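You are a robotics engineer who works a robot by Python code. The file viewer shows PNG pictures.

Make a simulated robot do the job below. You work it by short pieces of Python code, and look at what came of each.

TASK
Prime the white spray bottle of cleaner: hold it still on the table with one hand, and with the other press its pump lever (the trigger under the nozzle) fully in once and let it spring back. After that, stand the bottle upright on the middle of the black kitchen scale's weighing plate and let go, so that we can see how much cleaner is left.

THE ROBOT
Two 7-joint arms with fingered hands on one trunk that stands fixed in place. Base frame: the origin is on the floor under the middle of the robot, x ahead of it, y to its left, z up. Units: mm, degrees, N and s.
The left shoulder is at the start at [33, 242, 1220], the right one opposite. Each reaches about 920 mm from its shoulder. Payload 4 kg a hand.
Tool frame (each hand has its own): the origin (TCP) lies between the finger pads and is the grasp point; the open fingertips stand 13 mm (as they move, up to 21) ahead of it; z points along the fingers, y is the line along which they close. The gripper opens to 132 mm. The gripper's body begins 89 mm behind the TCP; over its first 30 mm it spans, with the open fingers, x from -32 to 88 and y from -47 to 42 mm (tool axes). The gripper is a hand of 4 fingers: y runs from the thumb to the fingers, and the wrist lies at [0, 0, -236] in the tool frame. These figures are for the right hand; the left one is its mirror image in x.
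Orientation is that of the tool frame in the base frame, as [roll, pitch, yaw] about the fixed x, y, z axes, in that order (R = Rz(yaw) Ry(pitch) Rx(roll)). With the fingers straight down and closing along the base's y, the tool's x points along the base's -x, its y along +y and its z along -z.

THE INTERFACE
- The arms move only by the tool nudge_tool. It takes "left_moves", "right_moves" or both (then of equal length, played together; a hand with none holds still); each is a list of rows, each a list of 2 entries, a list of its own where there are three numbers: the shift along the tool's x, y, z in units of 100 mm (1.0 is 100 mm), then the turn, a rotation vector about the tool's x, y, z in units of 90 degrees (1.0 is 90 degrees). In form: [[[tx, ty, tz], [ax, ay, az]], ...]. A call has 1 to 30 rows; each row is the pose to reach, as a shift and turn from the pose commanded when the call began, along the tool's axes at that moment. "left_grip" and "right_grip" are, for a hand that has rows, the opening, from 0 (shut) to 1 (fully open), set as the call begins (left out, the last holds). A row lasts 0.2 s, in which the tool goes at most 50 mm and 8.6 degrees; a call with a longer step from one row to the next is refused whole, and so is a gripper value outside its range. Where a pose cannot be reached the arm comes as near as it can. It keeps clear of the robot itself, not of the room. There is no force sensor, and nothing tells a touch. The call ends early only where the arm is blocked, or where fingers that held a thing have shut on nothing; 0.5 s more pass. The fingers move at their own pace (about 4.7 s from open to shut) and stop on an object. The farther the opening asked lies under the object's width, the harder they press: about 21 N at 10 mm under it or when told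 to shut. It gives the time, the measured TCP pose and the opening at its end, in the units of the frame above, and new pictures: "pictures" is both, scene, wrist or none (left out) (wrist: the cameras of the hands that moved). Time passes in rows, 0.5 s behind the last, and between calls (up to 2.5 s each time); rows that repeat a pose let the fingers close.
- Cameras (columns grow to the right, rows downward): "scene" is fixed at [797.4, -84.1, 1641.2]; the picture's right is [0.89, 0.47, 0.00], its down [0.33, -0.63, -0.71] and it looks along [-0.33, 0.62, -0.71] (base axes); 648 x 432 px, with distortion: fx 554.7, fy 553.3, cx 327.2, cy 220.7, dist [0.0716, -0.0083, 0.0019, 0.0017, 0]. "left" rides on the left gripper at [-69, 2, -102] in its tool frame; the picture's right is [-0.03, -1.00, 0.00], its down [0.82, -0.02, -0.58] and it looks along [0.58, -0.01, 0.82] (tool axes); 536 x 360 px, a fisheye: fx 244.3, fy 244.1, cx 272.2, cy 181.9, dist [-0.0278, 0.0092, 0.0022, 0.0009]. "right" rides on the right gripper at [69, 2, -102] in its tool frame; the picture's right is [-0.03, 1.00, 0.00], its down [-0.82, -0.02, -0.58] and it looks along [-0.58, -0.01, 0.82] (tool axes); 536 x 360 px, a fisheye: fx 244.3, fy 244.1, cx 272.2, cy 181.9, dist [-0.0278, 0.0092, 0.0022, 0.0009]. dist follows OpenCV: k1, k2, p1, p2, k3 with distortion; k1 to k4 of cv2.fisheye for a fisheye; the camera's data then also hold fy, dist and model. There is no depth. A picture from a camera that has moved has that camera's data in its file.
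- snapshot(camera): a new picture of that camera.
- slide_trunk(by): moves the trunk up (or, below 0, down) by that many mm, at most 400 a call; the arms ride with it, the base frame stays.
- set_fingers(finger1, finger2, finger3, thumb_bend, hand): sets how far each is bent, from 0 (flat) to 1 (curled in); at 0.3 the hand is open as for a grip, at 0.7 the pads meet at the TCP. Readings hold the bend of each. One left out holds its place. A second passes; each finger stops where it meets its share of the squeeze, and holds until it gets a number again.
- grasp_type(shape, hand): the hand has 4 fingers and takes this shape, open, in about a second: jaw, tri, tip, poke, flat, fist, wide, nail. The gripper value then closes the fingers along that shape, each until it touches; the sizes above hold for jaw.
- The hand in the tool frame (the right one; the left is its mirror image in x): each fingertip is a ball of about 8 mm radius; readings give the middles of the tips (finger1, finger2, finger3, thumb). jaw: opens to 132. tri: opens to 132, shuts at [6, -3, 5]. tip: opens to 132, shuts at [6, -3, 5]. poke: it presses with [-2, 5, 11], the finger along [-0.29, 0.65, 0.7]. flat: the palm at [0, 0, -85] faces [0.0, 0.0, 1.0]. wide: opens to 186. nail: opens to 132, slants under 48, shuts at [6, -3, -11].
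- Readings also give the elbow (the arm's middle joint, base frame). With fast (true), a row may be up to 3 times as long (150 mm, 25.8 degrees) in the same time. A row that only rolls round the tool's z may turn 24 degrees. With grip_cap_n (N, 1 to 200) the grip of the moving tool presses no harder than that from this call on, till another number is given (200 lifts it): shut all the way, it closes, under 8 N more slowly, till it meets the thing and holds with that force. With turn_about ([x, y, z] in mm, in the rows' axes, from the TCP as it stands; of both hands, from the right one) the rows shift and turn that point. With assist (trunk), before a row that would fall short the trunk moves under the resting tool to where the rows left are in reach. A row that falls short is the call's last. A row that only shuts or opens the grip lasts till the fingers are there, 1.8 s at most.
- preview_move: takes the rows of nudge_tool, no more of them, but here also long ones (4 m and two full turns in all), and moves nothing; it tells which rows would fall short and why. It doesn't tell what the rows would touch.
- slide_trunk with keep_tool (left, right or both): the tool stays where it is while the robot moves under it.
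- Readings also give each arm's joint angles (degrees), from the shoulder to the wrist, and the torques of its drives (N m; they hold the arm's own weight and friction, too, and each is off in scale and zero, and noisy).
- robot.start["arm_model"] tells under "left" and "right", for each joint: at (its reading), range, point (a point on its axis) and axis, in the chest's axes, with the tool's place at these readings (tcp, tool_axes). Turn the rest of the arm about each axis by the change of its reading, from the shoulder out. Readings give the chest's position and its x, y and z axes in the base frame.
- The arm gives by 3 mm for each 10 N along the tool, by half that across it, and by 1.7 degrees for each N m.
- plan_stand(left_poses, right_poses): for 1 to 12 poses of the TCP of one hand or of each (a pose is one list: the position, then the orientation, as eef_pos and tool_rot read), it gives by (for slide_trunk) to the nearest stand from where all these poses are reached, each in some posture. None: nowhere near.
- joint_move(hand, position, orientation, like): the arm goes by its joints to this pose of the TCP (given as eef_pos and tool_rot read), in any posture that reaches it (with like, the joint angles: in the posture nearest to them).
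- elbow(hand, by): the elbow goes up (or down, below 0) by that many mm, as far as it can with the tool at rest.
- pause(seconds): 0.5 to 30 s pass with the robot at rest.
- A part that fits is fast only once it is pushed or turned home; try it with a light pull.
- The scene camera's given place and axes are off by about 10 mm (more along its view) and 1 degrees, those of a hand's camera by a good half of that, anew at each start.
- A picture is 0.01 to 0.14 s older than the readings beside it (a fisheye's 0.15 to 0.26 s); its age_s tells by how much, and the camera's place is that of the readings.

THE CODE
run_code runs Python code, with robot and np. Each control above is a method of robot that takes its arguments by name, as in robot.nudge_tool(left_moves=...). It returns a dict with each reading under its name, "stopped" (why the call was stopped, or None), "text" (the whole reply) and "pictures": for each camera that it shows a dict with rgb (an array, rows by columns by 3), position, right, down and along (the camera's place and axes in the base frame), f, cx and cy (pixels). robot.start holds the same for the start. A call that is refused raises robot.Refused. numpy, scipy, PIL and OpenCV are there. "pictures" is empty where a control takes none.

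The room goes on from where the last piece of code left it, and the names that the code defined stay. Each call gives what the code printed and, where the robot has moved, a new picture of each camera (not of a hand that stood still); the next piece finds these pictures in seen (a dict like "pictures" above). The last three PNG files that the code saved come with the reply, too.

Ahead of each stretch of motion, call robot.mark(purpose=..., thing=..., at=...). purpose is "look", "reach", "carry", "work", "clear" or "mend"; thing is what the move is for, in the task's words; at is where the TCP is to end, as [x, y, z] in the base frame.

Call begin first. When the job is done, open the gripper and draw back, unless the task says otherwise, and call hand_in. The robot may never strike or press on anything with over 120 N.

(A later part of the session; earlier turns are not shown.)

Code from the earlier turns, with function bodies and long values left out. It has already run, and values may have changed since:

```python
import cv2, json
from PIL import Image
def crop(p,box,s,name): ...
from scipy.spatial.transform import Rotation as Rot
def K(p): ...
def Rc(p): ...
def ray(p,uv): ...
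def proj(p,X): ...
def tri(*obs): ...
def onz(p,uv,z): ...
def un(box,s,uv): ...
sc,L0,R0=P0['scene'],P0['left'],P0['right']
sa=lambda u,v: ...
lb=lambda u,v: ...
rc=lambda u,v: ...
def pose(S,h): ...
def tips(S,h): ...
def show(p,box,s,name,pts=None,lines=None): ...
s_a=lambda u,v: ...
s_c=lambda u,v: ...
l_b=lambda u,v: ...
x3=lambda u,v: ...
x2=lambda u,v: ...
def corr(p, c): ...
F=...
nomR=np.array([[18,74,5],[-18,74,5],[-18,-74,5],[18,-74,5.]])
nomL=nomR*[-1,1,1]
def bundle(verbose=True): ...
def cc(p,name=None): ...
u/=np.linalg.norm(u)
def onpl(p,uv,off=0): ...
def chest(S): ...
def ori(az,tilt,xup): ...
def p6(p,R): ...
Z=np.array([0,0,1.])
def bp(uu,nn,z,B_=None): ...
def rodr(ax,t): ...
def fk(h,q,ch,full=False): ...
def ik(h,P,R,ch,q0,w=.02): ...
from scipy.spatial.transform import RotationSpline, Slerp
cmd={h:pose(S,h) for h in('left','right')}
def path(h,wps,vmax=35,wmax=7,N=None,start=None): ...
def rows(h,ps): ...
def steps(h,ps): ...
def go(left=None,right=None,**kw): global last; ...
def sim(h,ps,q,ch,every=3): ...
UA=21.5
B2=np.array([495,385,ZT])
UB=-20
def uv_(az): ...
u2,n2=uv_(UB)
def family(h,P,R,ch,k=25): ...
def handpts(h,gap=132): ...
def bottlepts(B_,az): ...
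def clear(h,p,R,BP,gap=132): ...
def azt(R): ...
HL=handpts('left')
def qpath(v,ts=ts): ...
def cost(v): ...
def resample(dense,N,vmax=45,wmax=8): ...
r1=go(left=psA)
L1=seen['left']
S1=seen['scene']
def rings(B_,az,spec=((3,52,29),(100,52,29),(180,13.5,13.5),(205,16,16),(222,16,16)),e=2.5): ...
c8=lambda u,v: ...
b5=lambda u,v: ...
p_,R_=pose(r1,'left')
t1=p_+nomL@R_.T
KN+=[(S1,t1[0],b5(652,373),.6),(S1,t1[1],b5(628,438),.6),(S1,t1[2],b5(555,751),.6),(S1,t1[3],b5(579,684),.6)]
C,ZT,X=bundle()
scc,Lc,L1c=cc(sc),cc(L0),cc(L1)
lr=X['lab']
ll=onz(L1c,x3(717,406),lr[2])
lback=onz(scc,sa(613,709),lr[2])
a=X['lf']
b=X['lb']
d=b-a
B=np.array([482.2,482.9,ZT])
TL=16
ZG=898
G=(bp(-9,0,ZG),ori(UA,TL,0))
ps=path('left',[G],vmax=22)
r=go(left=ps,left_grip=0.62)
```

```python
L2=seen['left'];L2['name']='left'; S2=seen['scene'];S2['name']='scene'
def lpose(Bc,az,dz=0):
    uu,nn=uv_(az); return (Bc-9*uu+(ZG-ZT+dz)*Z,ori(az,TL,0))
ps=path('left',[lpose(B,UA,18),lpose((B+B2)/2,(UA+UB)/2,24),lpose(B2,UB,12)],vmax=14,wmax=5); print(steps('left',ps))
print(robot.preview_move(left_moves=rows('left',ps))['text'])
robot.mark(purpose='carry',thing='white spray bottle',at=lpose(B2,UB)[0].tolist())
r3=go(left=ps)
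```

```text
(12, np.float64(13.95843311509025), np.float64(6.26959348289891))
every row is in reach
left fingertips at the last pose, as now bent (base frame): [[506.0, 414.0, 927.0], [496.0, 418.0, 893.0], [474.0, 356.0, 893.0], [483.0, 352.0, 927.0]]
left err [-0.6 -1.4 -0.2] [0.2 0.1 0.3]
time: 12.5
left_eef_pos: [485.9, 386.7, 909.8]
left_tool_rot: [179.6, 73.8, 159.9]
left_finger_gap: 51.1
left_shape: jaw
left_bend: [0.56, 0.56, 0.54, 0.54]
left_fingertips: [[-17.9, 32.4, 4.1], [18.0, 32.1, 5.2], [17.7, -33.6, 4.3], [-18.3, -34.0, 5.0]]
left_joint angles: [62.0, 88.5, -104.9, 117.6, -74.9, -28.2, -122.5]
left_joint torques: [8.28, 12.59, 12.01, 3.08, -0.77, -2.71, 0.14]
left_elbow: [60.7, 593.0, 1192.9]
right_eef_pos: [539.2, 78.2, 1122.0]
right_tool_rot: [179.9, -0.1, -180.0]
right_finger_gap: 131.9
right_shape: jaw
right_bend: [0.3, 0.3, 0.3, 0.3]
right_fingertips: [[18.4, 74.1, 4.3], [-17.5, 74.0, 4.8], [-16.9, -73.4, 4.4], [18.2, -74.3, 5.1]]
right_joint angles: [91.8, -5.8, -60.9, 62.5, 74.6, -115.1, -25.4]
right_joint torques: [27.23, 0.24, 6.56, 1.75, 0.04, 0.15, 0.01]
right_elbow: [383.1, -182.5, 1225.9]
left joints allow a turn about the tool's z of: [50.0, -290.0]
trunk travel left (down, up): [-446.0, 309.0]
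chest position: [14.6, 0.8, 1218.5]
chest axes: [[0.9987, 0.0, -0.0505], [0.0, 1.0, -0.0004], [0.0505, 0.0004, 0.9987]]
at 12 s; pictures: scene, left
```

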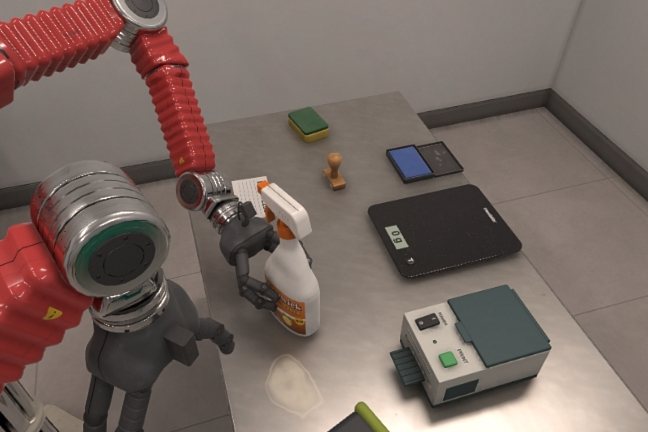

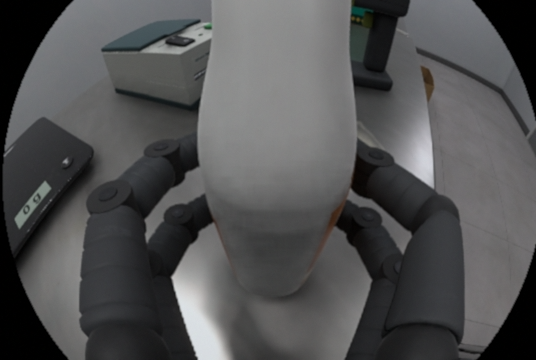

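```python
TR=6
def rpose(uu,nn,z,roll=0): return (B2+uu*u2+nn*n2+(z-ZT)*Z,ori(UB+90,TR,0)@Rot.from_euler('z',roll,degrees=True).as_matrix())
pr_=path('right',[(np.array([470,200,1085.]),(Slerp([0,1],Rot.from_matrix([cmd['right'][1],rpose(0,0,0)[1]]))(0.72)).as_matrix()),rpose(-10,-55,1062)],vmax=35,wmax=7)
N=len(pr_); print(steps('right',pr_))
pl_=path('left',[lpose(B2,UB,-0.7)],N=5); pl_+= [pl_[-1]]*(N-5)
BP2=bottlepts(B2,UB)
WL=pl_[-1][0]+HL[:,:3]@pl_[-1][1].T; HR=handpts('right')
for p,R in pr_[::2]+[pr_[-1],rpose(-8,-5,1061)]:
    W=p+HR[:,:3]@R.T
    print(p,clear('right',p,R,BP2),round((np.linalg.norm(W[:,None]-WL[None],axis=2)-HR[:,3:]-HL[:,3]).min()))
pv=robot.preview_move(left_moves=rows('left',pl_+[pl_[-1]]),right_moves=rows('right',pr_+[rpose(-8,-5,1061)]))['text'];print(pv)
assert pv.startswith('every')
robot.mark(purpose='reach',thing='pump lever (trigger) of the spray bottle',at=rpose(-8,-5,1061)[0].tolist())
r4=go(left=pl_,right=pr_)
```

```text
(18, np.float64(35.36059057059538), np.float64(6.563917315771102))
[ 535.8   77.9 1121.6] (200, 267) 247
[ 520.4   82.7 1117.9] (193, 255) 242
[ 504.2   96.4 1112.4] (182, 241) 232
[ 490.6  117.3 1106. ] (170, 229) 217
[ 480.   144.  1098.9] (157, 218) 198
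[ 472.9  174.8 1091.1] (141, 210) 178
[ 469.5  209.2 1083. ] (121, 205) 153
[ 467.6  265.6 1073.1] (81, 173) 102
[ 466.8  324.7 1063.9] (41, 147) 49
[ 466.8  336.7 1062. ] (34, 142) 39
[ 485.8  383.  1061. ] (15, 141) 16
every row is in reach
left fingertips at the last pose, as now bent (base frame): [[506.0, 414.0, 915.0], [496.0, 418.0, 880.0], [474.0, 356.0, 880.0], [483.0, 352.0, 915.0]]
right fingertips at the last pose, as now bent (base frame): [[416.0, 411.0, 1042.0], [417.0, 414.0, 1078.0], [556.0, 364.0, 1078.0], [555.0, 360.0, 1043.0]]
left err [-0.4 -0.4  1.9] [ 0.1 -0.   0.3]
right err [-1.6  0.1 -1.8] [-0.2  0.2 -0.3]
time: 17.1
left_eef_pos: [486.1, 387.7, 899.2]
left_tool_rot: [179.8, 74.0, 160.1]
left_finger_gap: 50.7
left_shape: jaw
left_bend: [0.56, 0.56, 0.54, 0.54]
left_fingertips: [[-17.9, 32.4, 4.1], [18.0, 32.1, 5.2], [17.7, -33.6, 4.3], [-18.3, -34.0, 5.0]]
left_joint angles: [61.2, 87.3, -105.6, 116.0, -76.9, -29.6, -120.7]
left_joint torques: [4.59, 11.91, 6.52, 2.01, -0.13, -0.83, 0.0]
left_elbow: [69.3, 596.1, 1189.0]
right_eef_pos: [465.2, 336.8, 1060.2]
right_tool_rot: [179.0, 83.7, -111.3]
right_finger_gap: 131.9
right_shape: jaw
right_bend: [0.3, 0.3, 0.3, 0.3]
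right_fingertips: [[18.4, 74.1, 4.3], [-17.5, 74.0, 4.8], [-16.9, -73.4, 4.4], [18.2, -74.3, 5.1]]
right_joint angles: [63.5, -0.8, -80.8, 91.6, 11.1, -23.4, -40.9]
right_joint torques: [22.45, -2.73, 8.47, 4.23, -0.16, 1.0, 0.05]
right_elbow: [343.7, -207.9, 1048.5]
left joints allow a turn about the tool's z of: [50.0, -290.0]
right joints allow a turn about the tool's z of: [90.0, -200.0]
trunk travel left (down, up): [-446.0, 309.0]
chest position: [14.1, 0.4, 1218.6]
chest axes: [[0.9987, 0.0, -0.05], [0.0, 1.0, 0.0], [0.05, 0.0, 0.9987]]
at 17 s; pictures: scene, right, left
```

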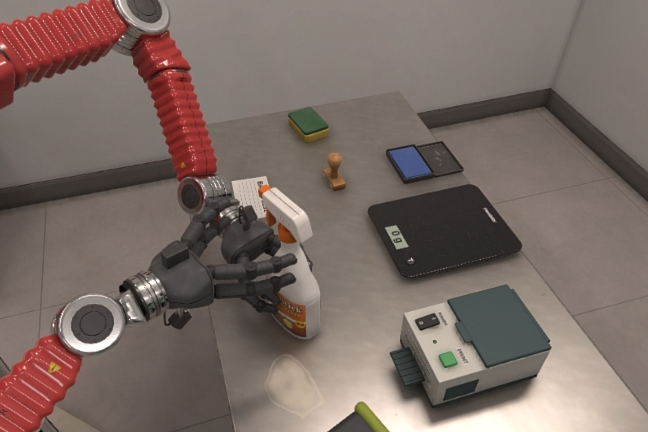

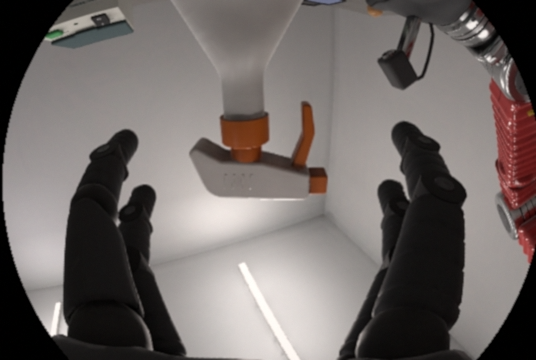

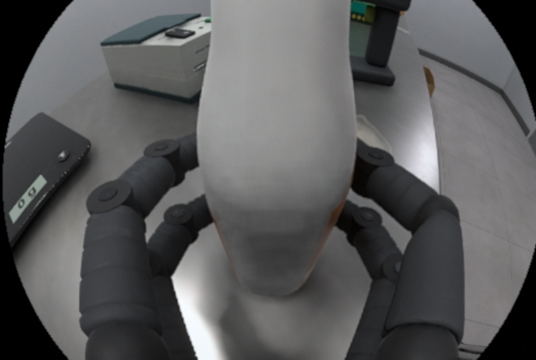

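```python
R4=seen['right'];R4['name']='right'; S4=seen['scene'];S4['name']='scene'
def rect(p,B_,az,name=None,off=0,ur=(-90,70),zr=(995,1115),s=7,pts=None,grid=True):
    uu,nn=uv_(az); U,V=np.meshgrid(np.arange(ur[0],ur[1],1/s),np.arange(zr[1],zr[0],-1/s))
    W=B_+U.reshape(-1,1)*uu+off*nn+(V.reshape(-1,1)-B_[2])*Z
    m=proj(p,W).astype(np.float32); im=cv2.remap(p['rgb'],m[:,0].reshape(U.shape),m[:,1].reshape(U.shape),cv2.INTER_CUBIC)
    im=np.ascontiguousarray((255*(im/255.)**.7).astype(np.uint8))
    if grid:
        for x in range(ur[0],ur[1],10):
            cv2.putText(im,str(x),((x-ur[0])*s,12),0,.4,(0,0,255))
            for z in range(1000,zr[1],10): cv2.drawMarker(im,((x-ur[0])*s,(zr[1]-z)*s),(0,0,255),0,5)
        for z in range(1000,zr[1],10): cv2.putText(im,str(z),(0,(zr[1]-z)*s),0,.4,(0,0,255))
    if pts is not None:
        for P in pts:
            o=p['position'];d=P-o; x=o+d*((B_+off*nn-o)@nn)/(d@nn)
            cv2.circle(im,(int(((x-B_)@uu-ur[0])*s),int((zr[1]-x[2])*s)),8*s,(0,255,0),1)
    if name: Image.fromarray(im).save(name)
    return im
rect(cc(R4),B2,UB,'a.png'); rect(cc(sc),B,UA,'b.png'); show(cc(S4),(240,170,330,260),10,'c.png',tips(r4,'right'),rings(B2,UB))
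```

```text
at 17 s; pictures: a.png, b.png, c.png
```

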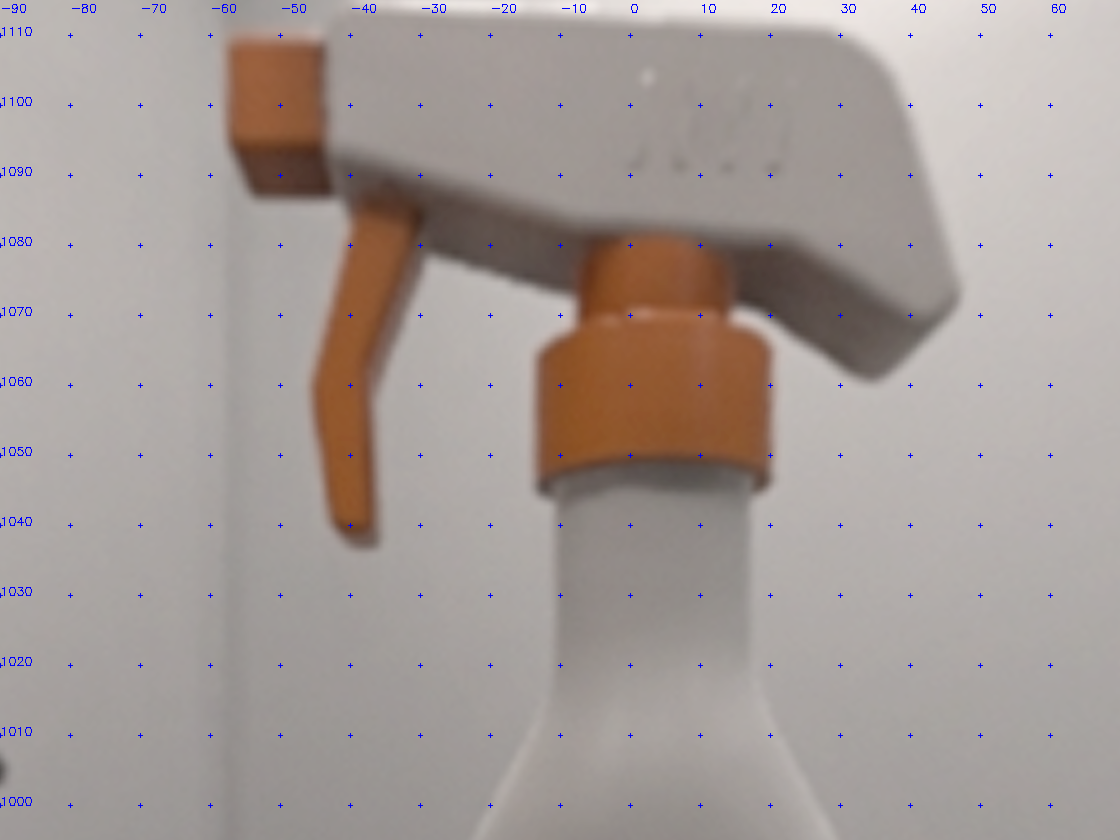

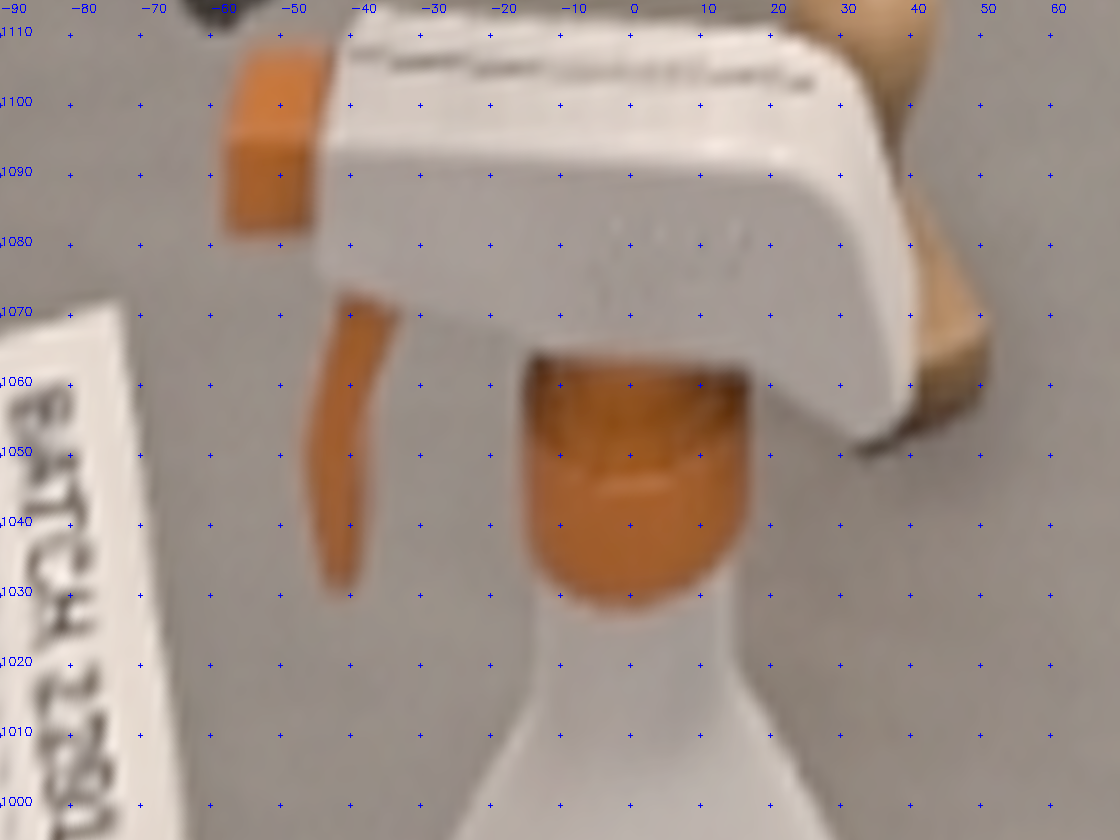

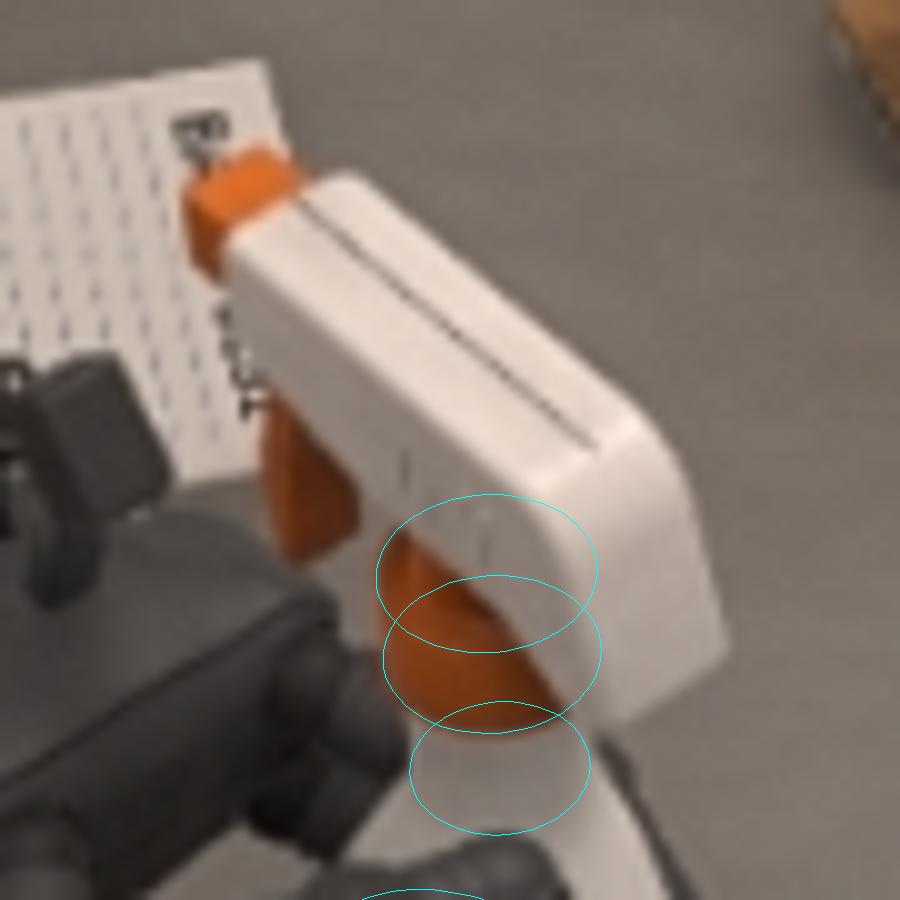

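```python
ER=pose(r4,'right')[0]-cmd['right'][0]
for roll in(3,-3):
    p,R=rpose(-9,-4,1064.5,roll); T=p+nomR@R.T; print(roll,[(round((t-B2)@u2,1),round((t-B2)@n2,1),round(t[2],1)) for t in T])
    if T[3,2]>T[0,2]: GR=(p-ER,R)
ps=path('right',[GR],vmax=18); print(steps('right',ps))
robot.mark(purpose='reach',thing='pump lever (trigger) of the spray bottle',at=GR[0].tolist())
r5=go(right=ps)
```

```text
3 [(np.float64(-83.8), np.float64(-0.5), np.float64(1050.0)), (np.float64(-82.0), np.float64(3.3), np.float64(1085.7)), (np.float64(65.8), np.float64(2.4), np.float64(1078.0)), (np.float64(64.0), np.float64(-1.3), np.float64(1042.2))]
-3 [(np.float64(-82.0), np.float64(-1.3), np.float64(1042.2)), (np.float64(-83.8), np.float64(2.4), np.float64(1078.0)), (np.float64(64.0), np.float64(3.3), np.float64(1085.7)), (np.float64(65.8), np.float64(-0.5), np.float64(1050.0))]
(5, np.float64(17.241978739936823), np.float64(0.9999999999999823))
right err [-0.9 -0.7 -0.9] [-0.2 -0.2  0.2]
time: 18.8
left_eef_pos: [486.0, 387.7, 899.1]
left_tool_rot: [179.8, 74.0, 160.1]
left_finger_gap: 50.9
left_shape: jaw
left_bend: [0.56, 0.56, 0.54, 0.54]
left_fingertips: [[-17.9, 32.4, 4.1], [18.0, 32.1, 5.2], [17.7, -33.6, 4.3], [-18.3, -34.0, 5.0]]
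left_joint angles: [61.2, 87.3, -105.6, 116.0, -76.8, -29.6, -120.7]
left_joint torques: [4.52, 11.22, 6.88, 2.05, -0.03, -0.78, 0.06]
left_elbow: [69.3, 596.1, 1189.0]
right_eef_pos: [485.9, 383.6, 1065.4]
right_tool_rot: [-151.9, 83.1, -81.6]
right_finger_gap: 131.9
right_shape: jaw
right_bend: [0.3, 0.3, 0.3, 0.3]
right_fingertips: [[18.4, 74.1, 4.3], [-17.5, 74.0, 4.8], [-16.9, -73.4, 4.4], [18.2, -74.3, 5.1]]
right_joint angles: [67.4, -8.5, -82.5, 79.1, 12.0, -18.5, -42.2]
right_joint torques: [22.74, -3.27, 8.5, 4.08, -0.2, 1.03, -0.05]
right_elbow: [345.7, -159.3, 1073.6]
right joints allow a turn about the tool's z of: [80.0, -170.0]
trunk travel left (down, up): [-446.0, 309.0]
chest position: [14.1, 0.4, 1218.5]
chest axes: [[0.9987, 0.0, -0.05], [0.0, 1.0, 0.0], [0.05, 0.0, 0.9987]]
at 19 s; pictures: scene, right
```

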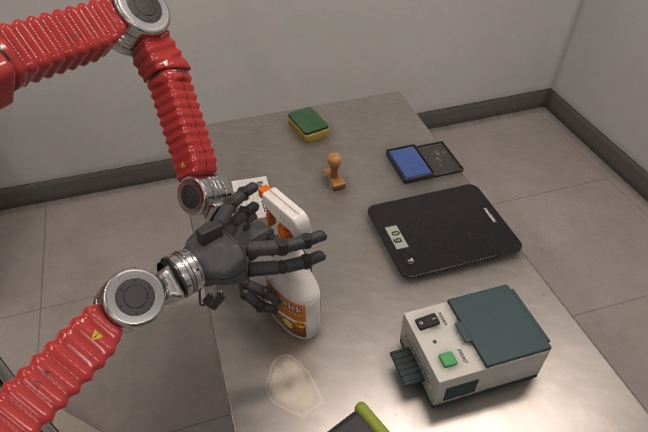

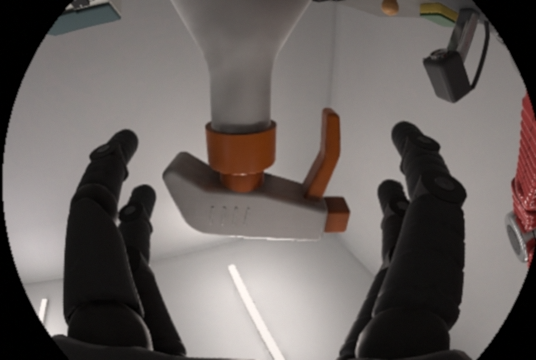

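```python
R5=seen['right'];R5['name']='right'; S5=seen['scene'];S5['name']='scene'
p,R=pose(r5,'right')
pts=np.array([p+R@[18,y,5] for y in(74,44,26,-37,-74)])
print([(round((t-B2)@u2,1),round((t-B2)@n2,1),round(t[2],1)) for t in pts])
rect(cc(R5),B2,UB,'a.png',ur=(-100,80),pts=pts)
show(cc(S5),(220,170,340,280),9,'c.png',np.r_[tips(r5,'right'),pts])
```

```text
[(np.float64(-80.9), np.float64(-2.0), np.float64(1042.8)), (np.float64(-51.0), np.float64(-1.7), np.float64(1044.5)), (np.float64(-33.0), np.float64(-1.6), np.float64(1045.5)), (np.float64(29.9), np.float64(-1.1), np.float64(1049.1)), (np.float64(66.8), np.float64(-0.7), np.float64(1051.2))]
at 19 s; pictures: a.png, c.png
```

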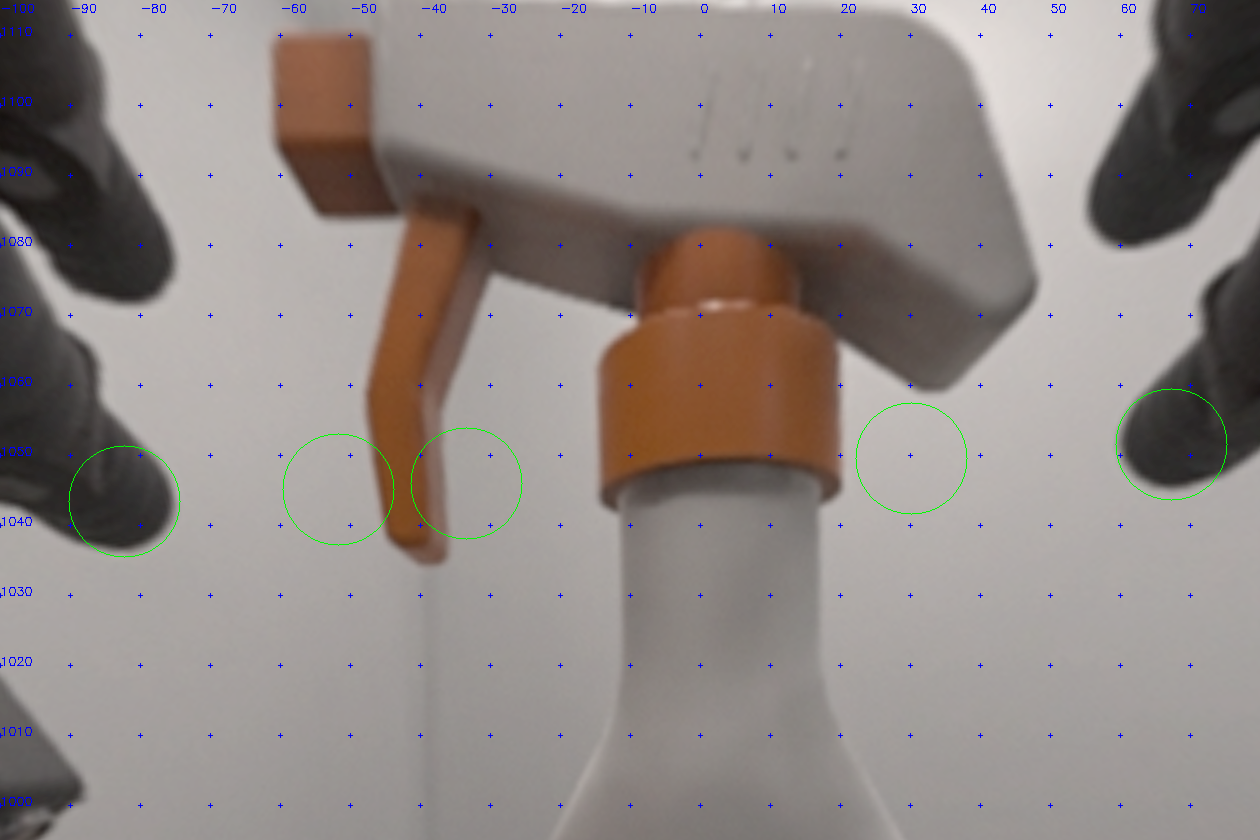

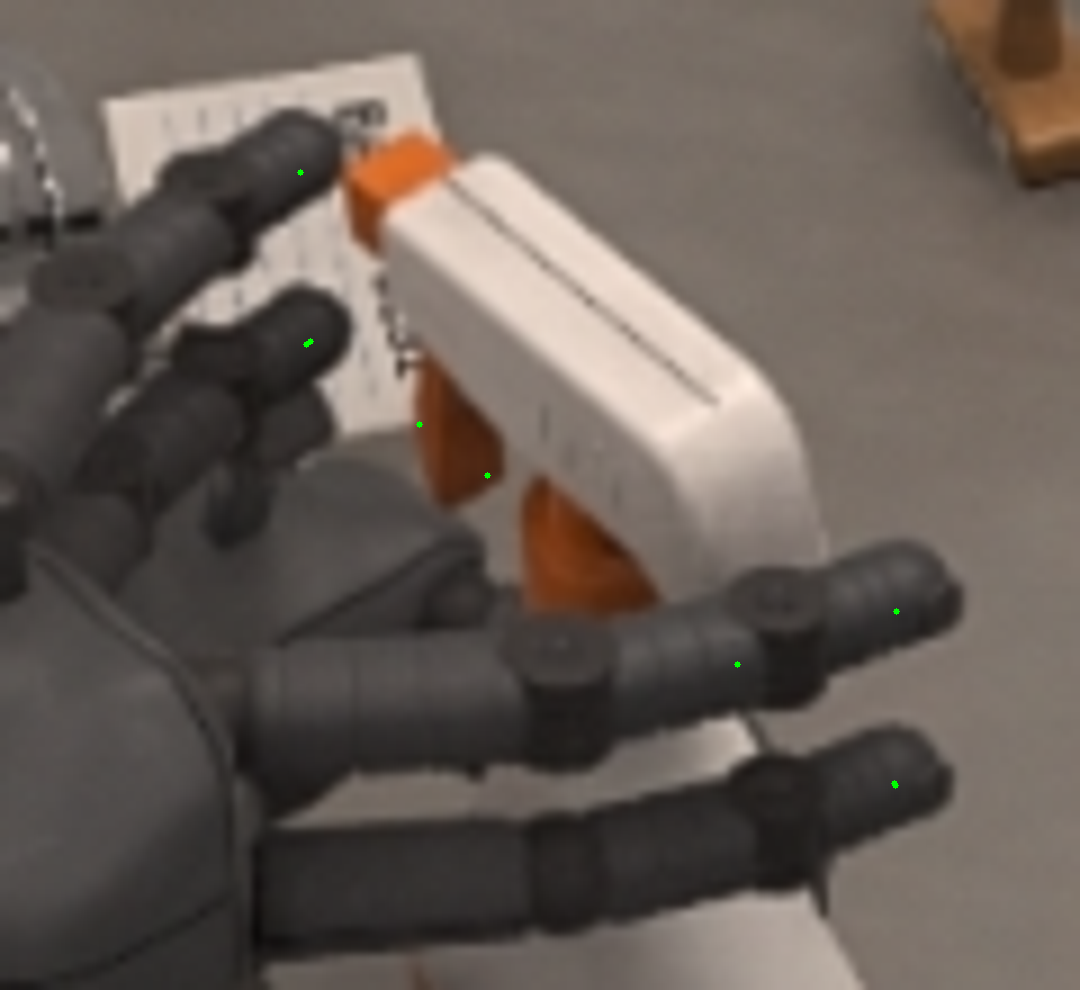

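```python
robot.mark(purpose='work',thing='pump lever (trigger) of the spray bottle',at=GR[0].tolist())
def brief(r):
    for k in('stopped','time','left_eef_pos','left_tool_rot','left_fingertips','left_joint torques','right_eef_pos','right_tool_rot','right_bend','right_fingertips','right_joint torques'): print(k,r[k])
r6=robot.set_fingers(finger1=0.48,thumb_bend=0.53,hand='right'); brief(r6)
def snap(c):
    p=robot.snapshot(camera=c)['pictures'][c]; p['name']=c; return p
R6=snap('right'); S6=snap('scene')
rect(cc(R6),B2,UB,'a.png',ur=(-100,80),pts=tips(r6,'right'))
show(cc(S6),(220,170,340,280),9,'c.png',tips(r6,'right'))
```

```text
stopped None
time 20.0
left_eef_pos [486.1, 387.8, 899.1]
left_tool_rot [179.9, 74.0, 160.1]
left_fingertips [[-17.9, 32.4, 4.1], [18.0, 32.1, 5.2], [17.7, -33.6, 4.3], [-18.3, -34.0, 5.0]]
left_joint torques [4.42, 10.87, 6.84, 1.87, -0.2, -0.72, 0.06]
right_eef_pos [485.6, 384.0, 1065.8]
right_tool_rot [-151.3, 83.0, -81.1]
right_bend [0.4, 0.3, 0.3, 0.35]
right_fingertips [[18.3, 57.1, 8.4], [-17.5, 74.0, 4.8], [-16.9, -73.4, 4.4], [18.5, -53.5, 9.0]]
right_joint torques [23.24, -3.81, 8.5, 3.8, -0.17, 1.11, 0.0]
at 20 s; pictures: scene, right, a.png, c.png
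```

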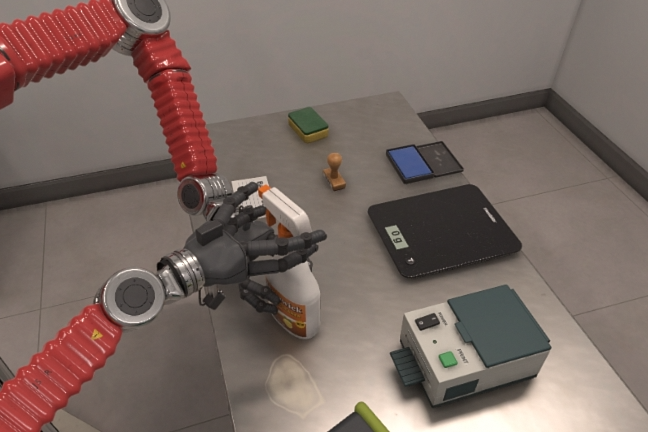

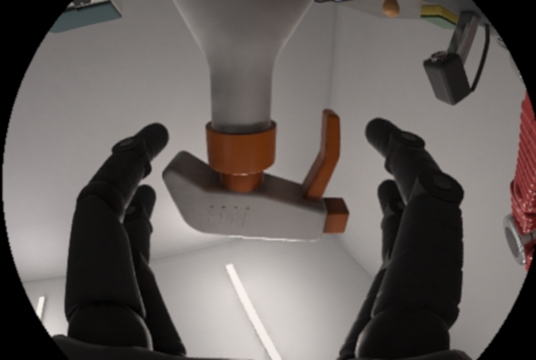

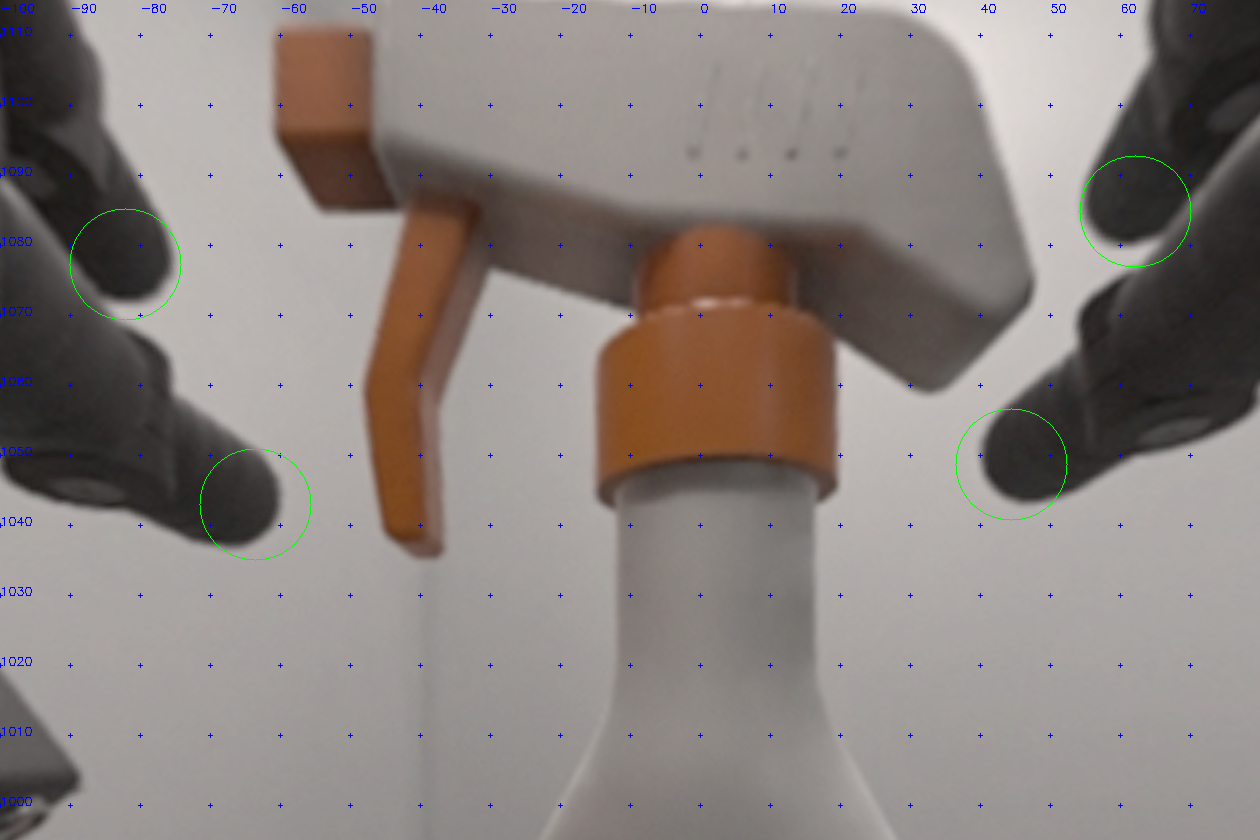

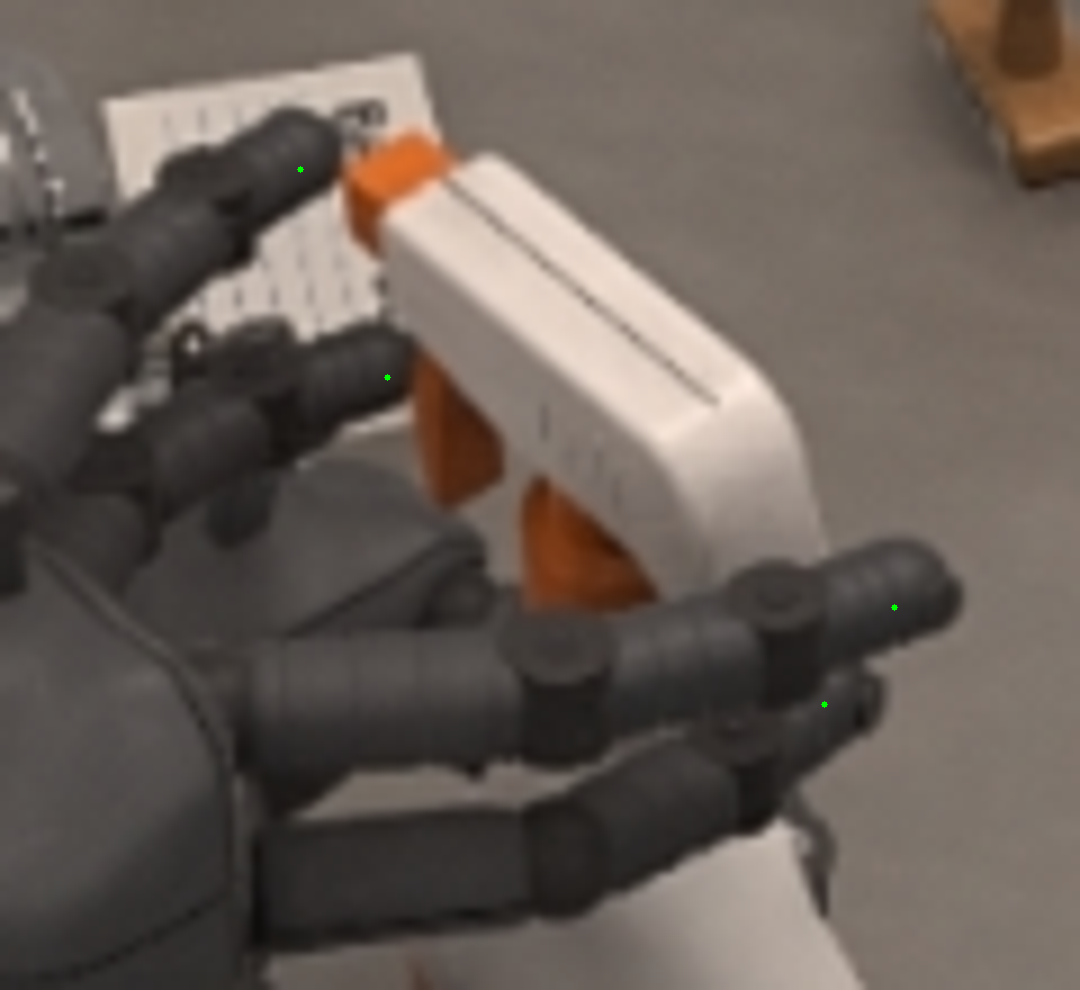

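```python
r=robot.snapshot(camera='right'); print(r['text']); print(r.keys())
R6=r['pictures']['right'];R6['name']='right'; S6=snap('scene')
rect(cc(R6),B2,UB,'a.png',ur=(-100,80))
show(cc(S6),(220,170,340,280),9,'c.png')
```

```text
taken
dict_keys(['stopped', 'text', 'taken', 'pictures'])
at 20 s; pictures: a.png, c.png
```

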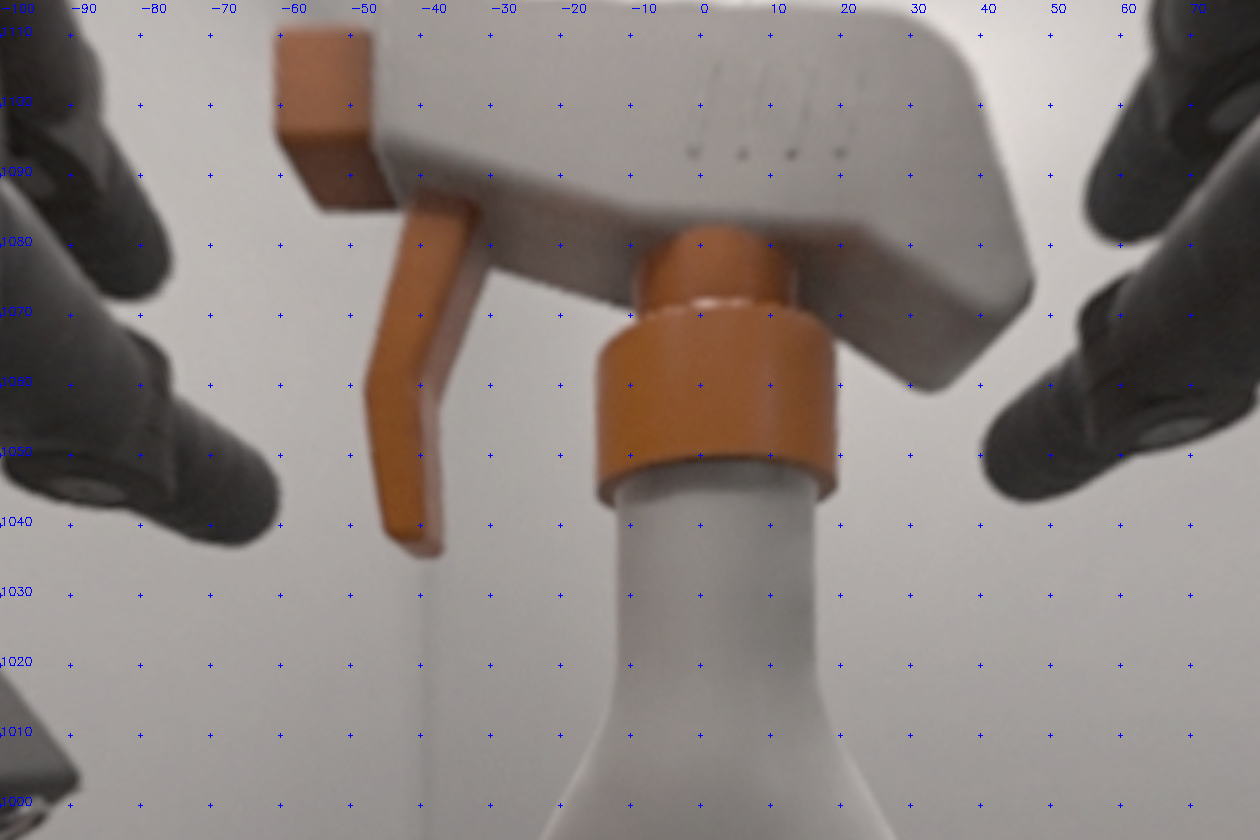

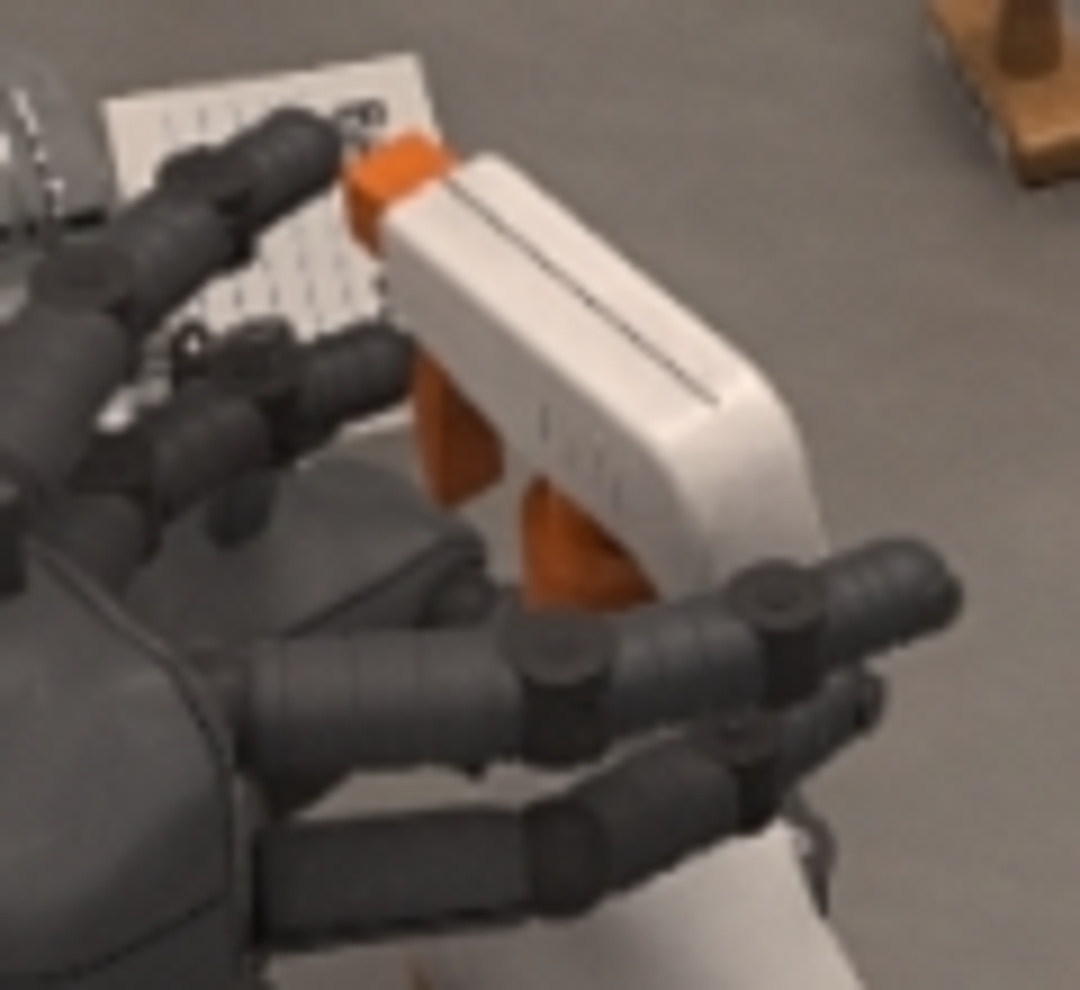

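```python
r6=robot.pause(seconds=1.0); brief(r6)
def view(r):
    global Rn,Sn
    Rn=snap('right'); Sn=snap('scene')
    print([(round(float((t-B2)@u2),1),round(float((t-B2)@n2),1),round(float(t[2]),1)) for t in tips(r,'right')])
    rect(cc(Rn),B2,UB,'a.png',ur=(-100,80),pts=tips(r,'right'))
    show(cc(Sn),(220,170,340,280),9,'c.png',tips(r,'right'))
view(r6)
```

```text
stopped None
time 21.0
left_eef_pos [486.1, 387.8, 899.1]
left_tool_rot [179.9, 74.0, 160.1]
left_fingertips [[-17.9, 32.4, 4.1], [18.0, 32.1, 5.2], [17.7, -33.6, 4.3], [-18.3, -34.0, 5.0]]
left_joint torques [4.34, 10.9, 6.78, 2.12, -0.17, -0.74, 0.04]
right_eef_pos [485.5, 384.1, 1065.9]
right_tool_rot [-151.2, 83.0, -81.0]
right_bend [0.48, 0.3, 0.3, 0.42]
right_fingertips [[17.2, 45.2, 5.3], [-17.5, 74.0, 4.8], [-16.9, -73.4, 4.4], [18.1, -37.8, 6.1]]
right_joint torques [22.71, -3.54, 8.41, 3.69, -0.16, 1.1, -0.01]
[(-52.7, -1.0, 1045.6), (-83.5, 2.1, 1078.4), (63.7, 2.6, 1086.5), (30.2, 0.3, 1049.5)]
at 21 s; pictures: scene, right, a.png, c.png
```

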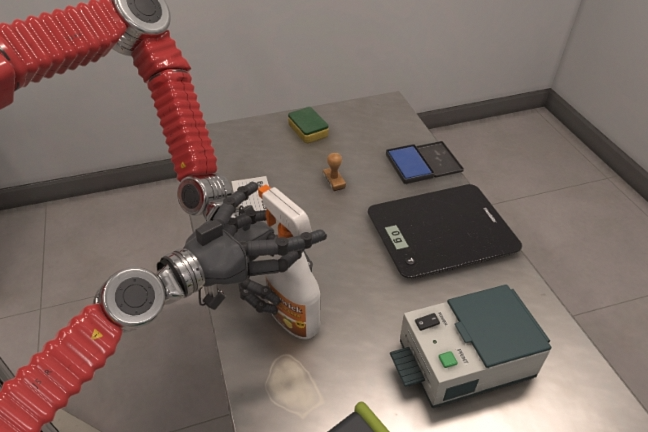

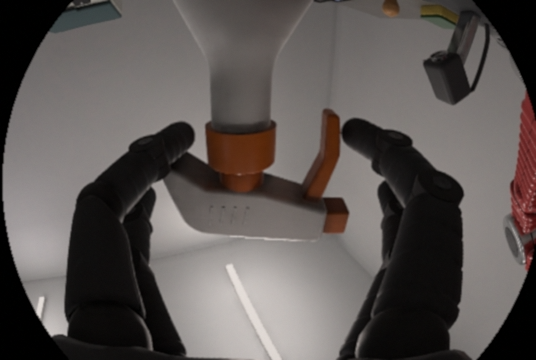

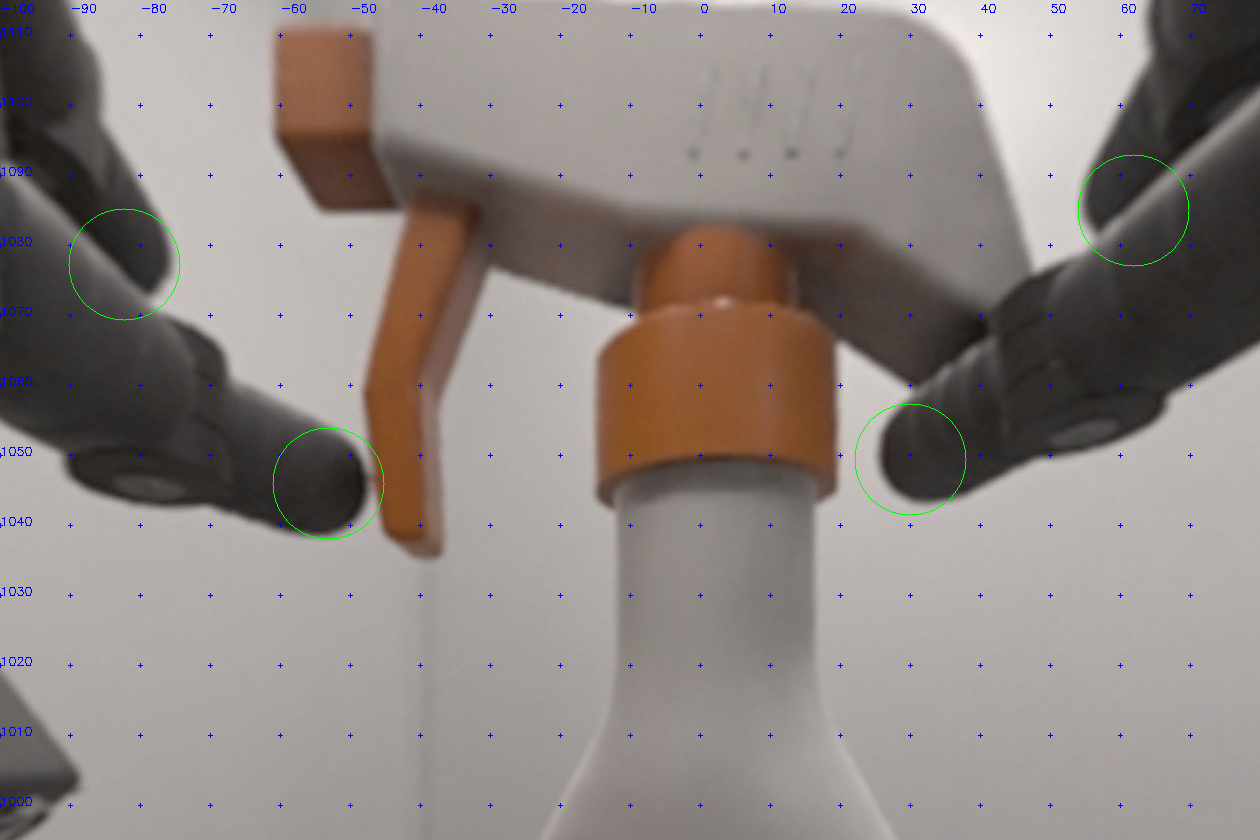

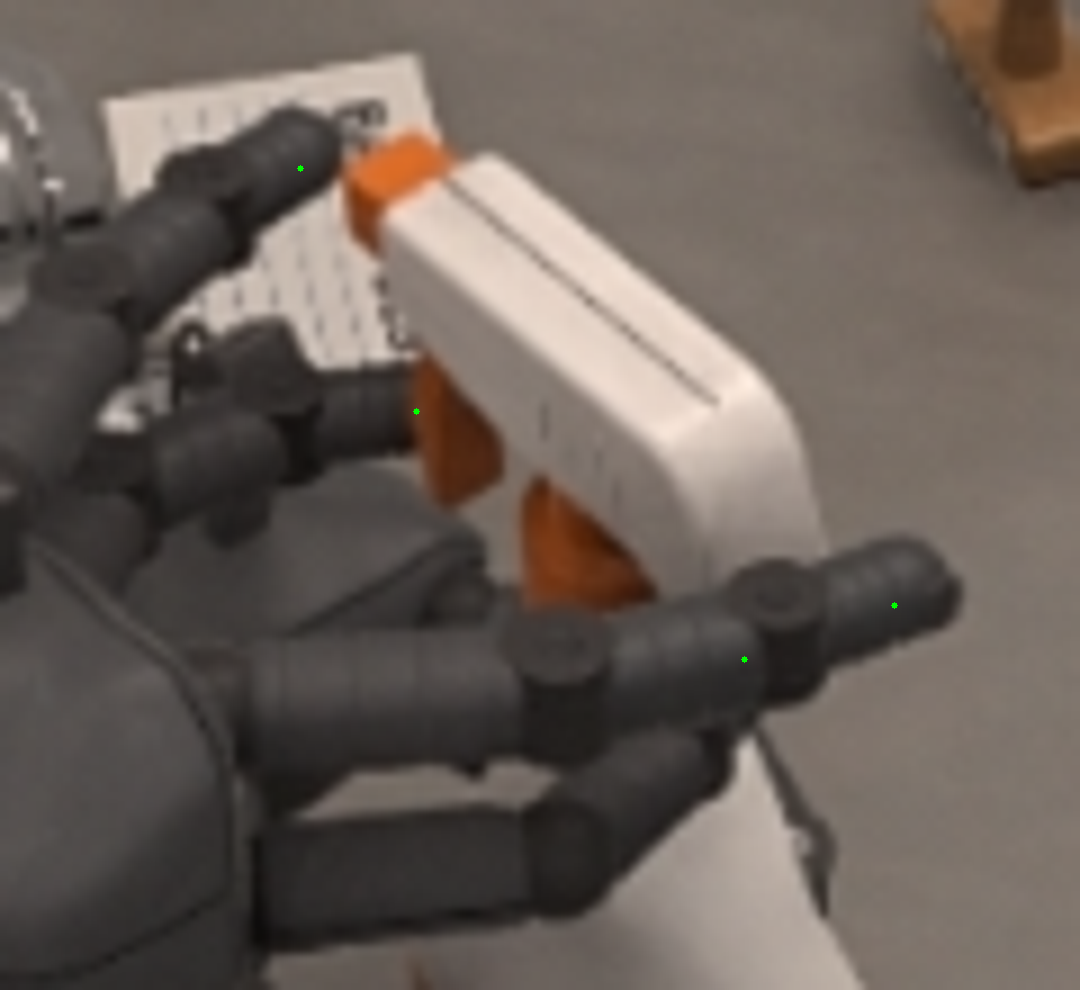

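```python
Rrest=Rn
robot.mark(purpose='work',thing='pump lever (trigger) of the spray bottle',at=GR[0].tolist())
r7=robot.set_fingers(finger1=0.68,thumb_bend=0.59,hand='right'); brief(r7)
Rmid=snap('right')
r7=robot.pause(seconds=1.5); brief(r7); view(r7)
```

```text
stopped None
time 22.3
left_eef_pos [485.3, 388.8, 900.4]
left_tool_rot [-179.2, 74.2, 160.6]
left_fingertips [[-17.9, 32.4, 4.1], [18.0, 32.1, 5.2], [17.7, -33.6, 4.3], [-18.3, -34.0, 5.0]]
left_joint torques [4.3, 7.76, 7.95, 2.44, -0.32, -0.43, 0.08]
right_eef_pos [486.4, 382.5, 1066.8]
right_tool_rot [-148.1, 82.8, -77.7]
right_bend [0.46, 0.3, 0.3, 0.61]
right_fingertips [[18.3, 46.4, 7.4], [-17.5, 74.0, 4.8], [-16.9, -73.4, 4.4], [17.4, -24.3, 6.1]]
right_joint torques [21.61, -5.63, 6.58, 5.12, 0.21, 1.79, 0.28]
stopped None
time 23.8
left_eef_pos [485.2, 388.8, 900.4]
left_tool_rot [-179.3, 74.3, 160.6]
left_fingertips [[-17.9, 32.4, 4.1], [18.0, 32.1, 5.2], [17.7, -33.6, 4.3], [-18.3, -34.0, 5.0]]
left_joint torques [4.75, 8.56, 7.19, 2.43, -0.32, -0.49, 0.05]
right_eef_pos [486.4, 382.6, 1066.8]
right_tool_rot [-147.8, 82.7, -77.5]
right_bend [0.46, 0.3, 0.3, 0.61]
right_fingertips [[18.3, 46.4, 7.4], [-17.5, 74.0, 4.8], [-16.9, -73.4, 4.4], [17.4, -24.3, 6.1]]
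right_joint torques [21.08, -5.22, 6.8, 5.19, 0.18, 1.71, 0.28]
[(-52.3, -0.2, 1044.7), (-82.3, 0.8, 1078.6), (64.8, 1.6, 1088.1), (18.2, -0.8, 1050.5)]
at 24 s; pictures: scene, right, a.png, c.png
```

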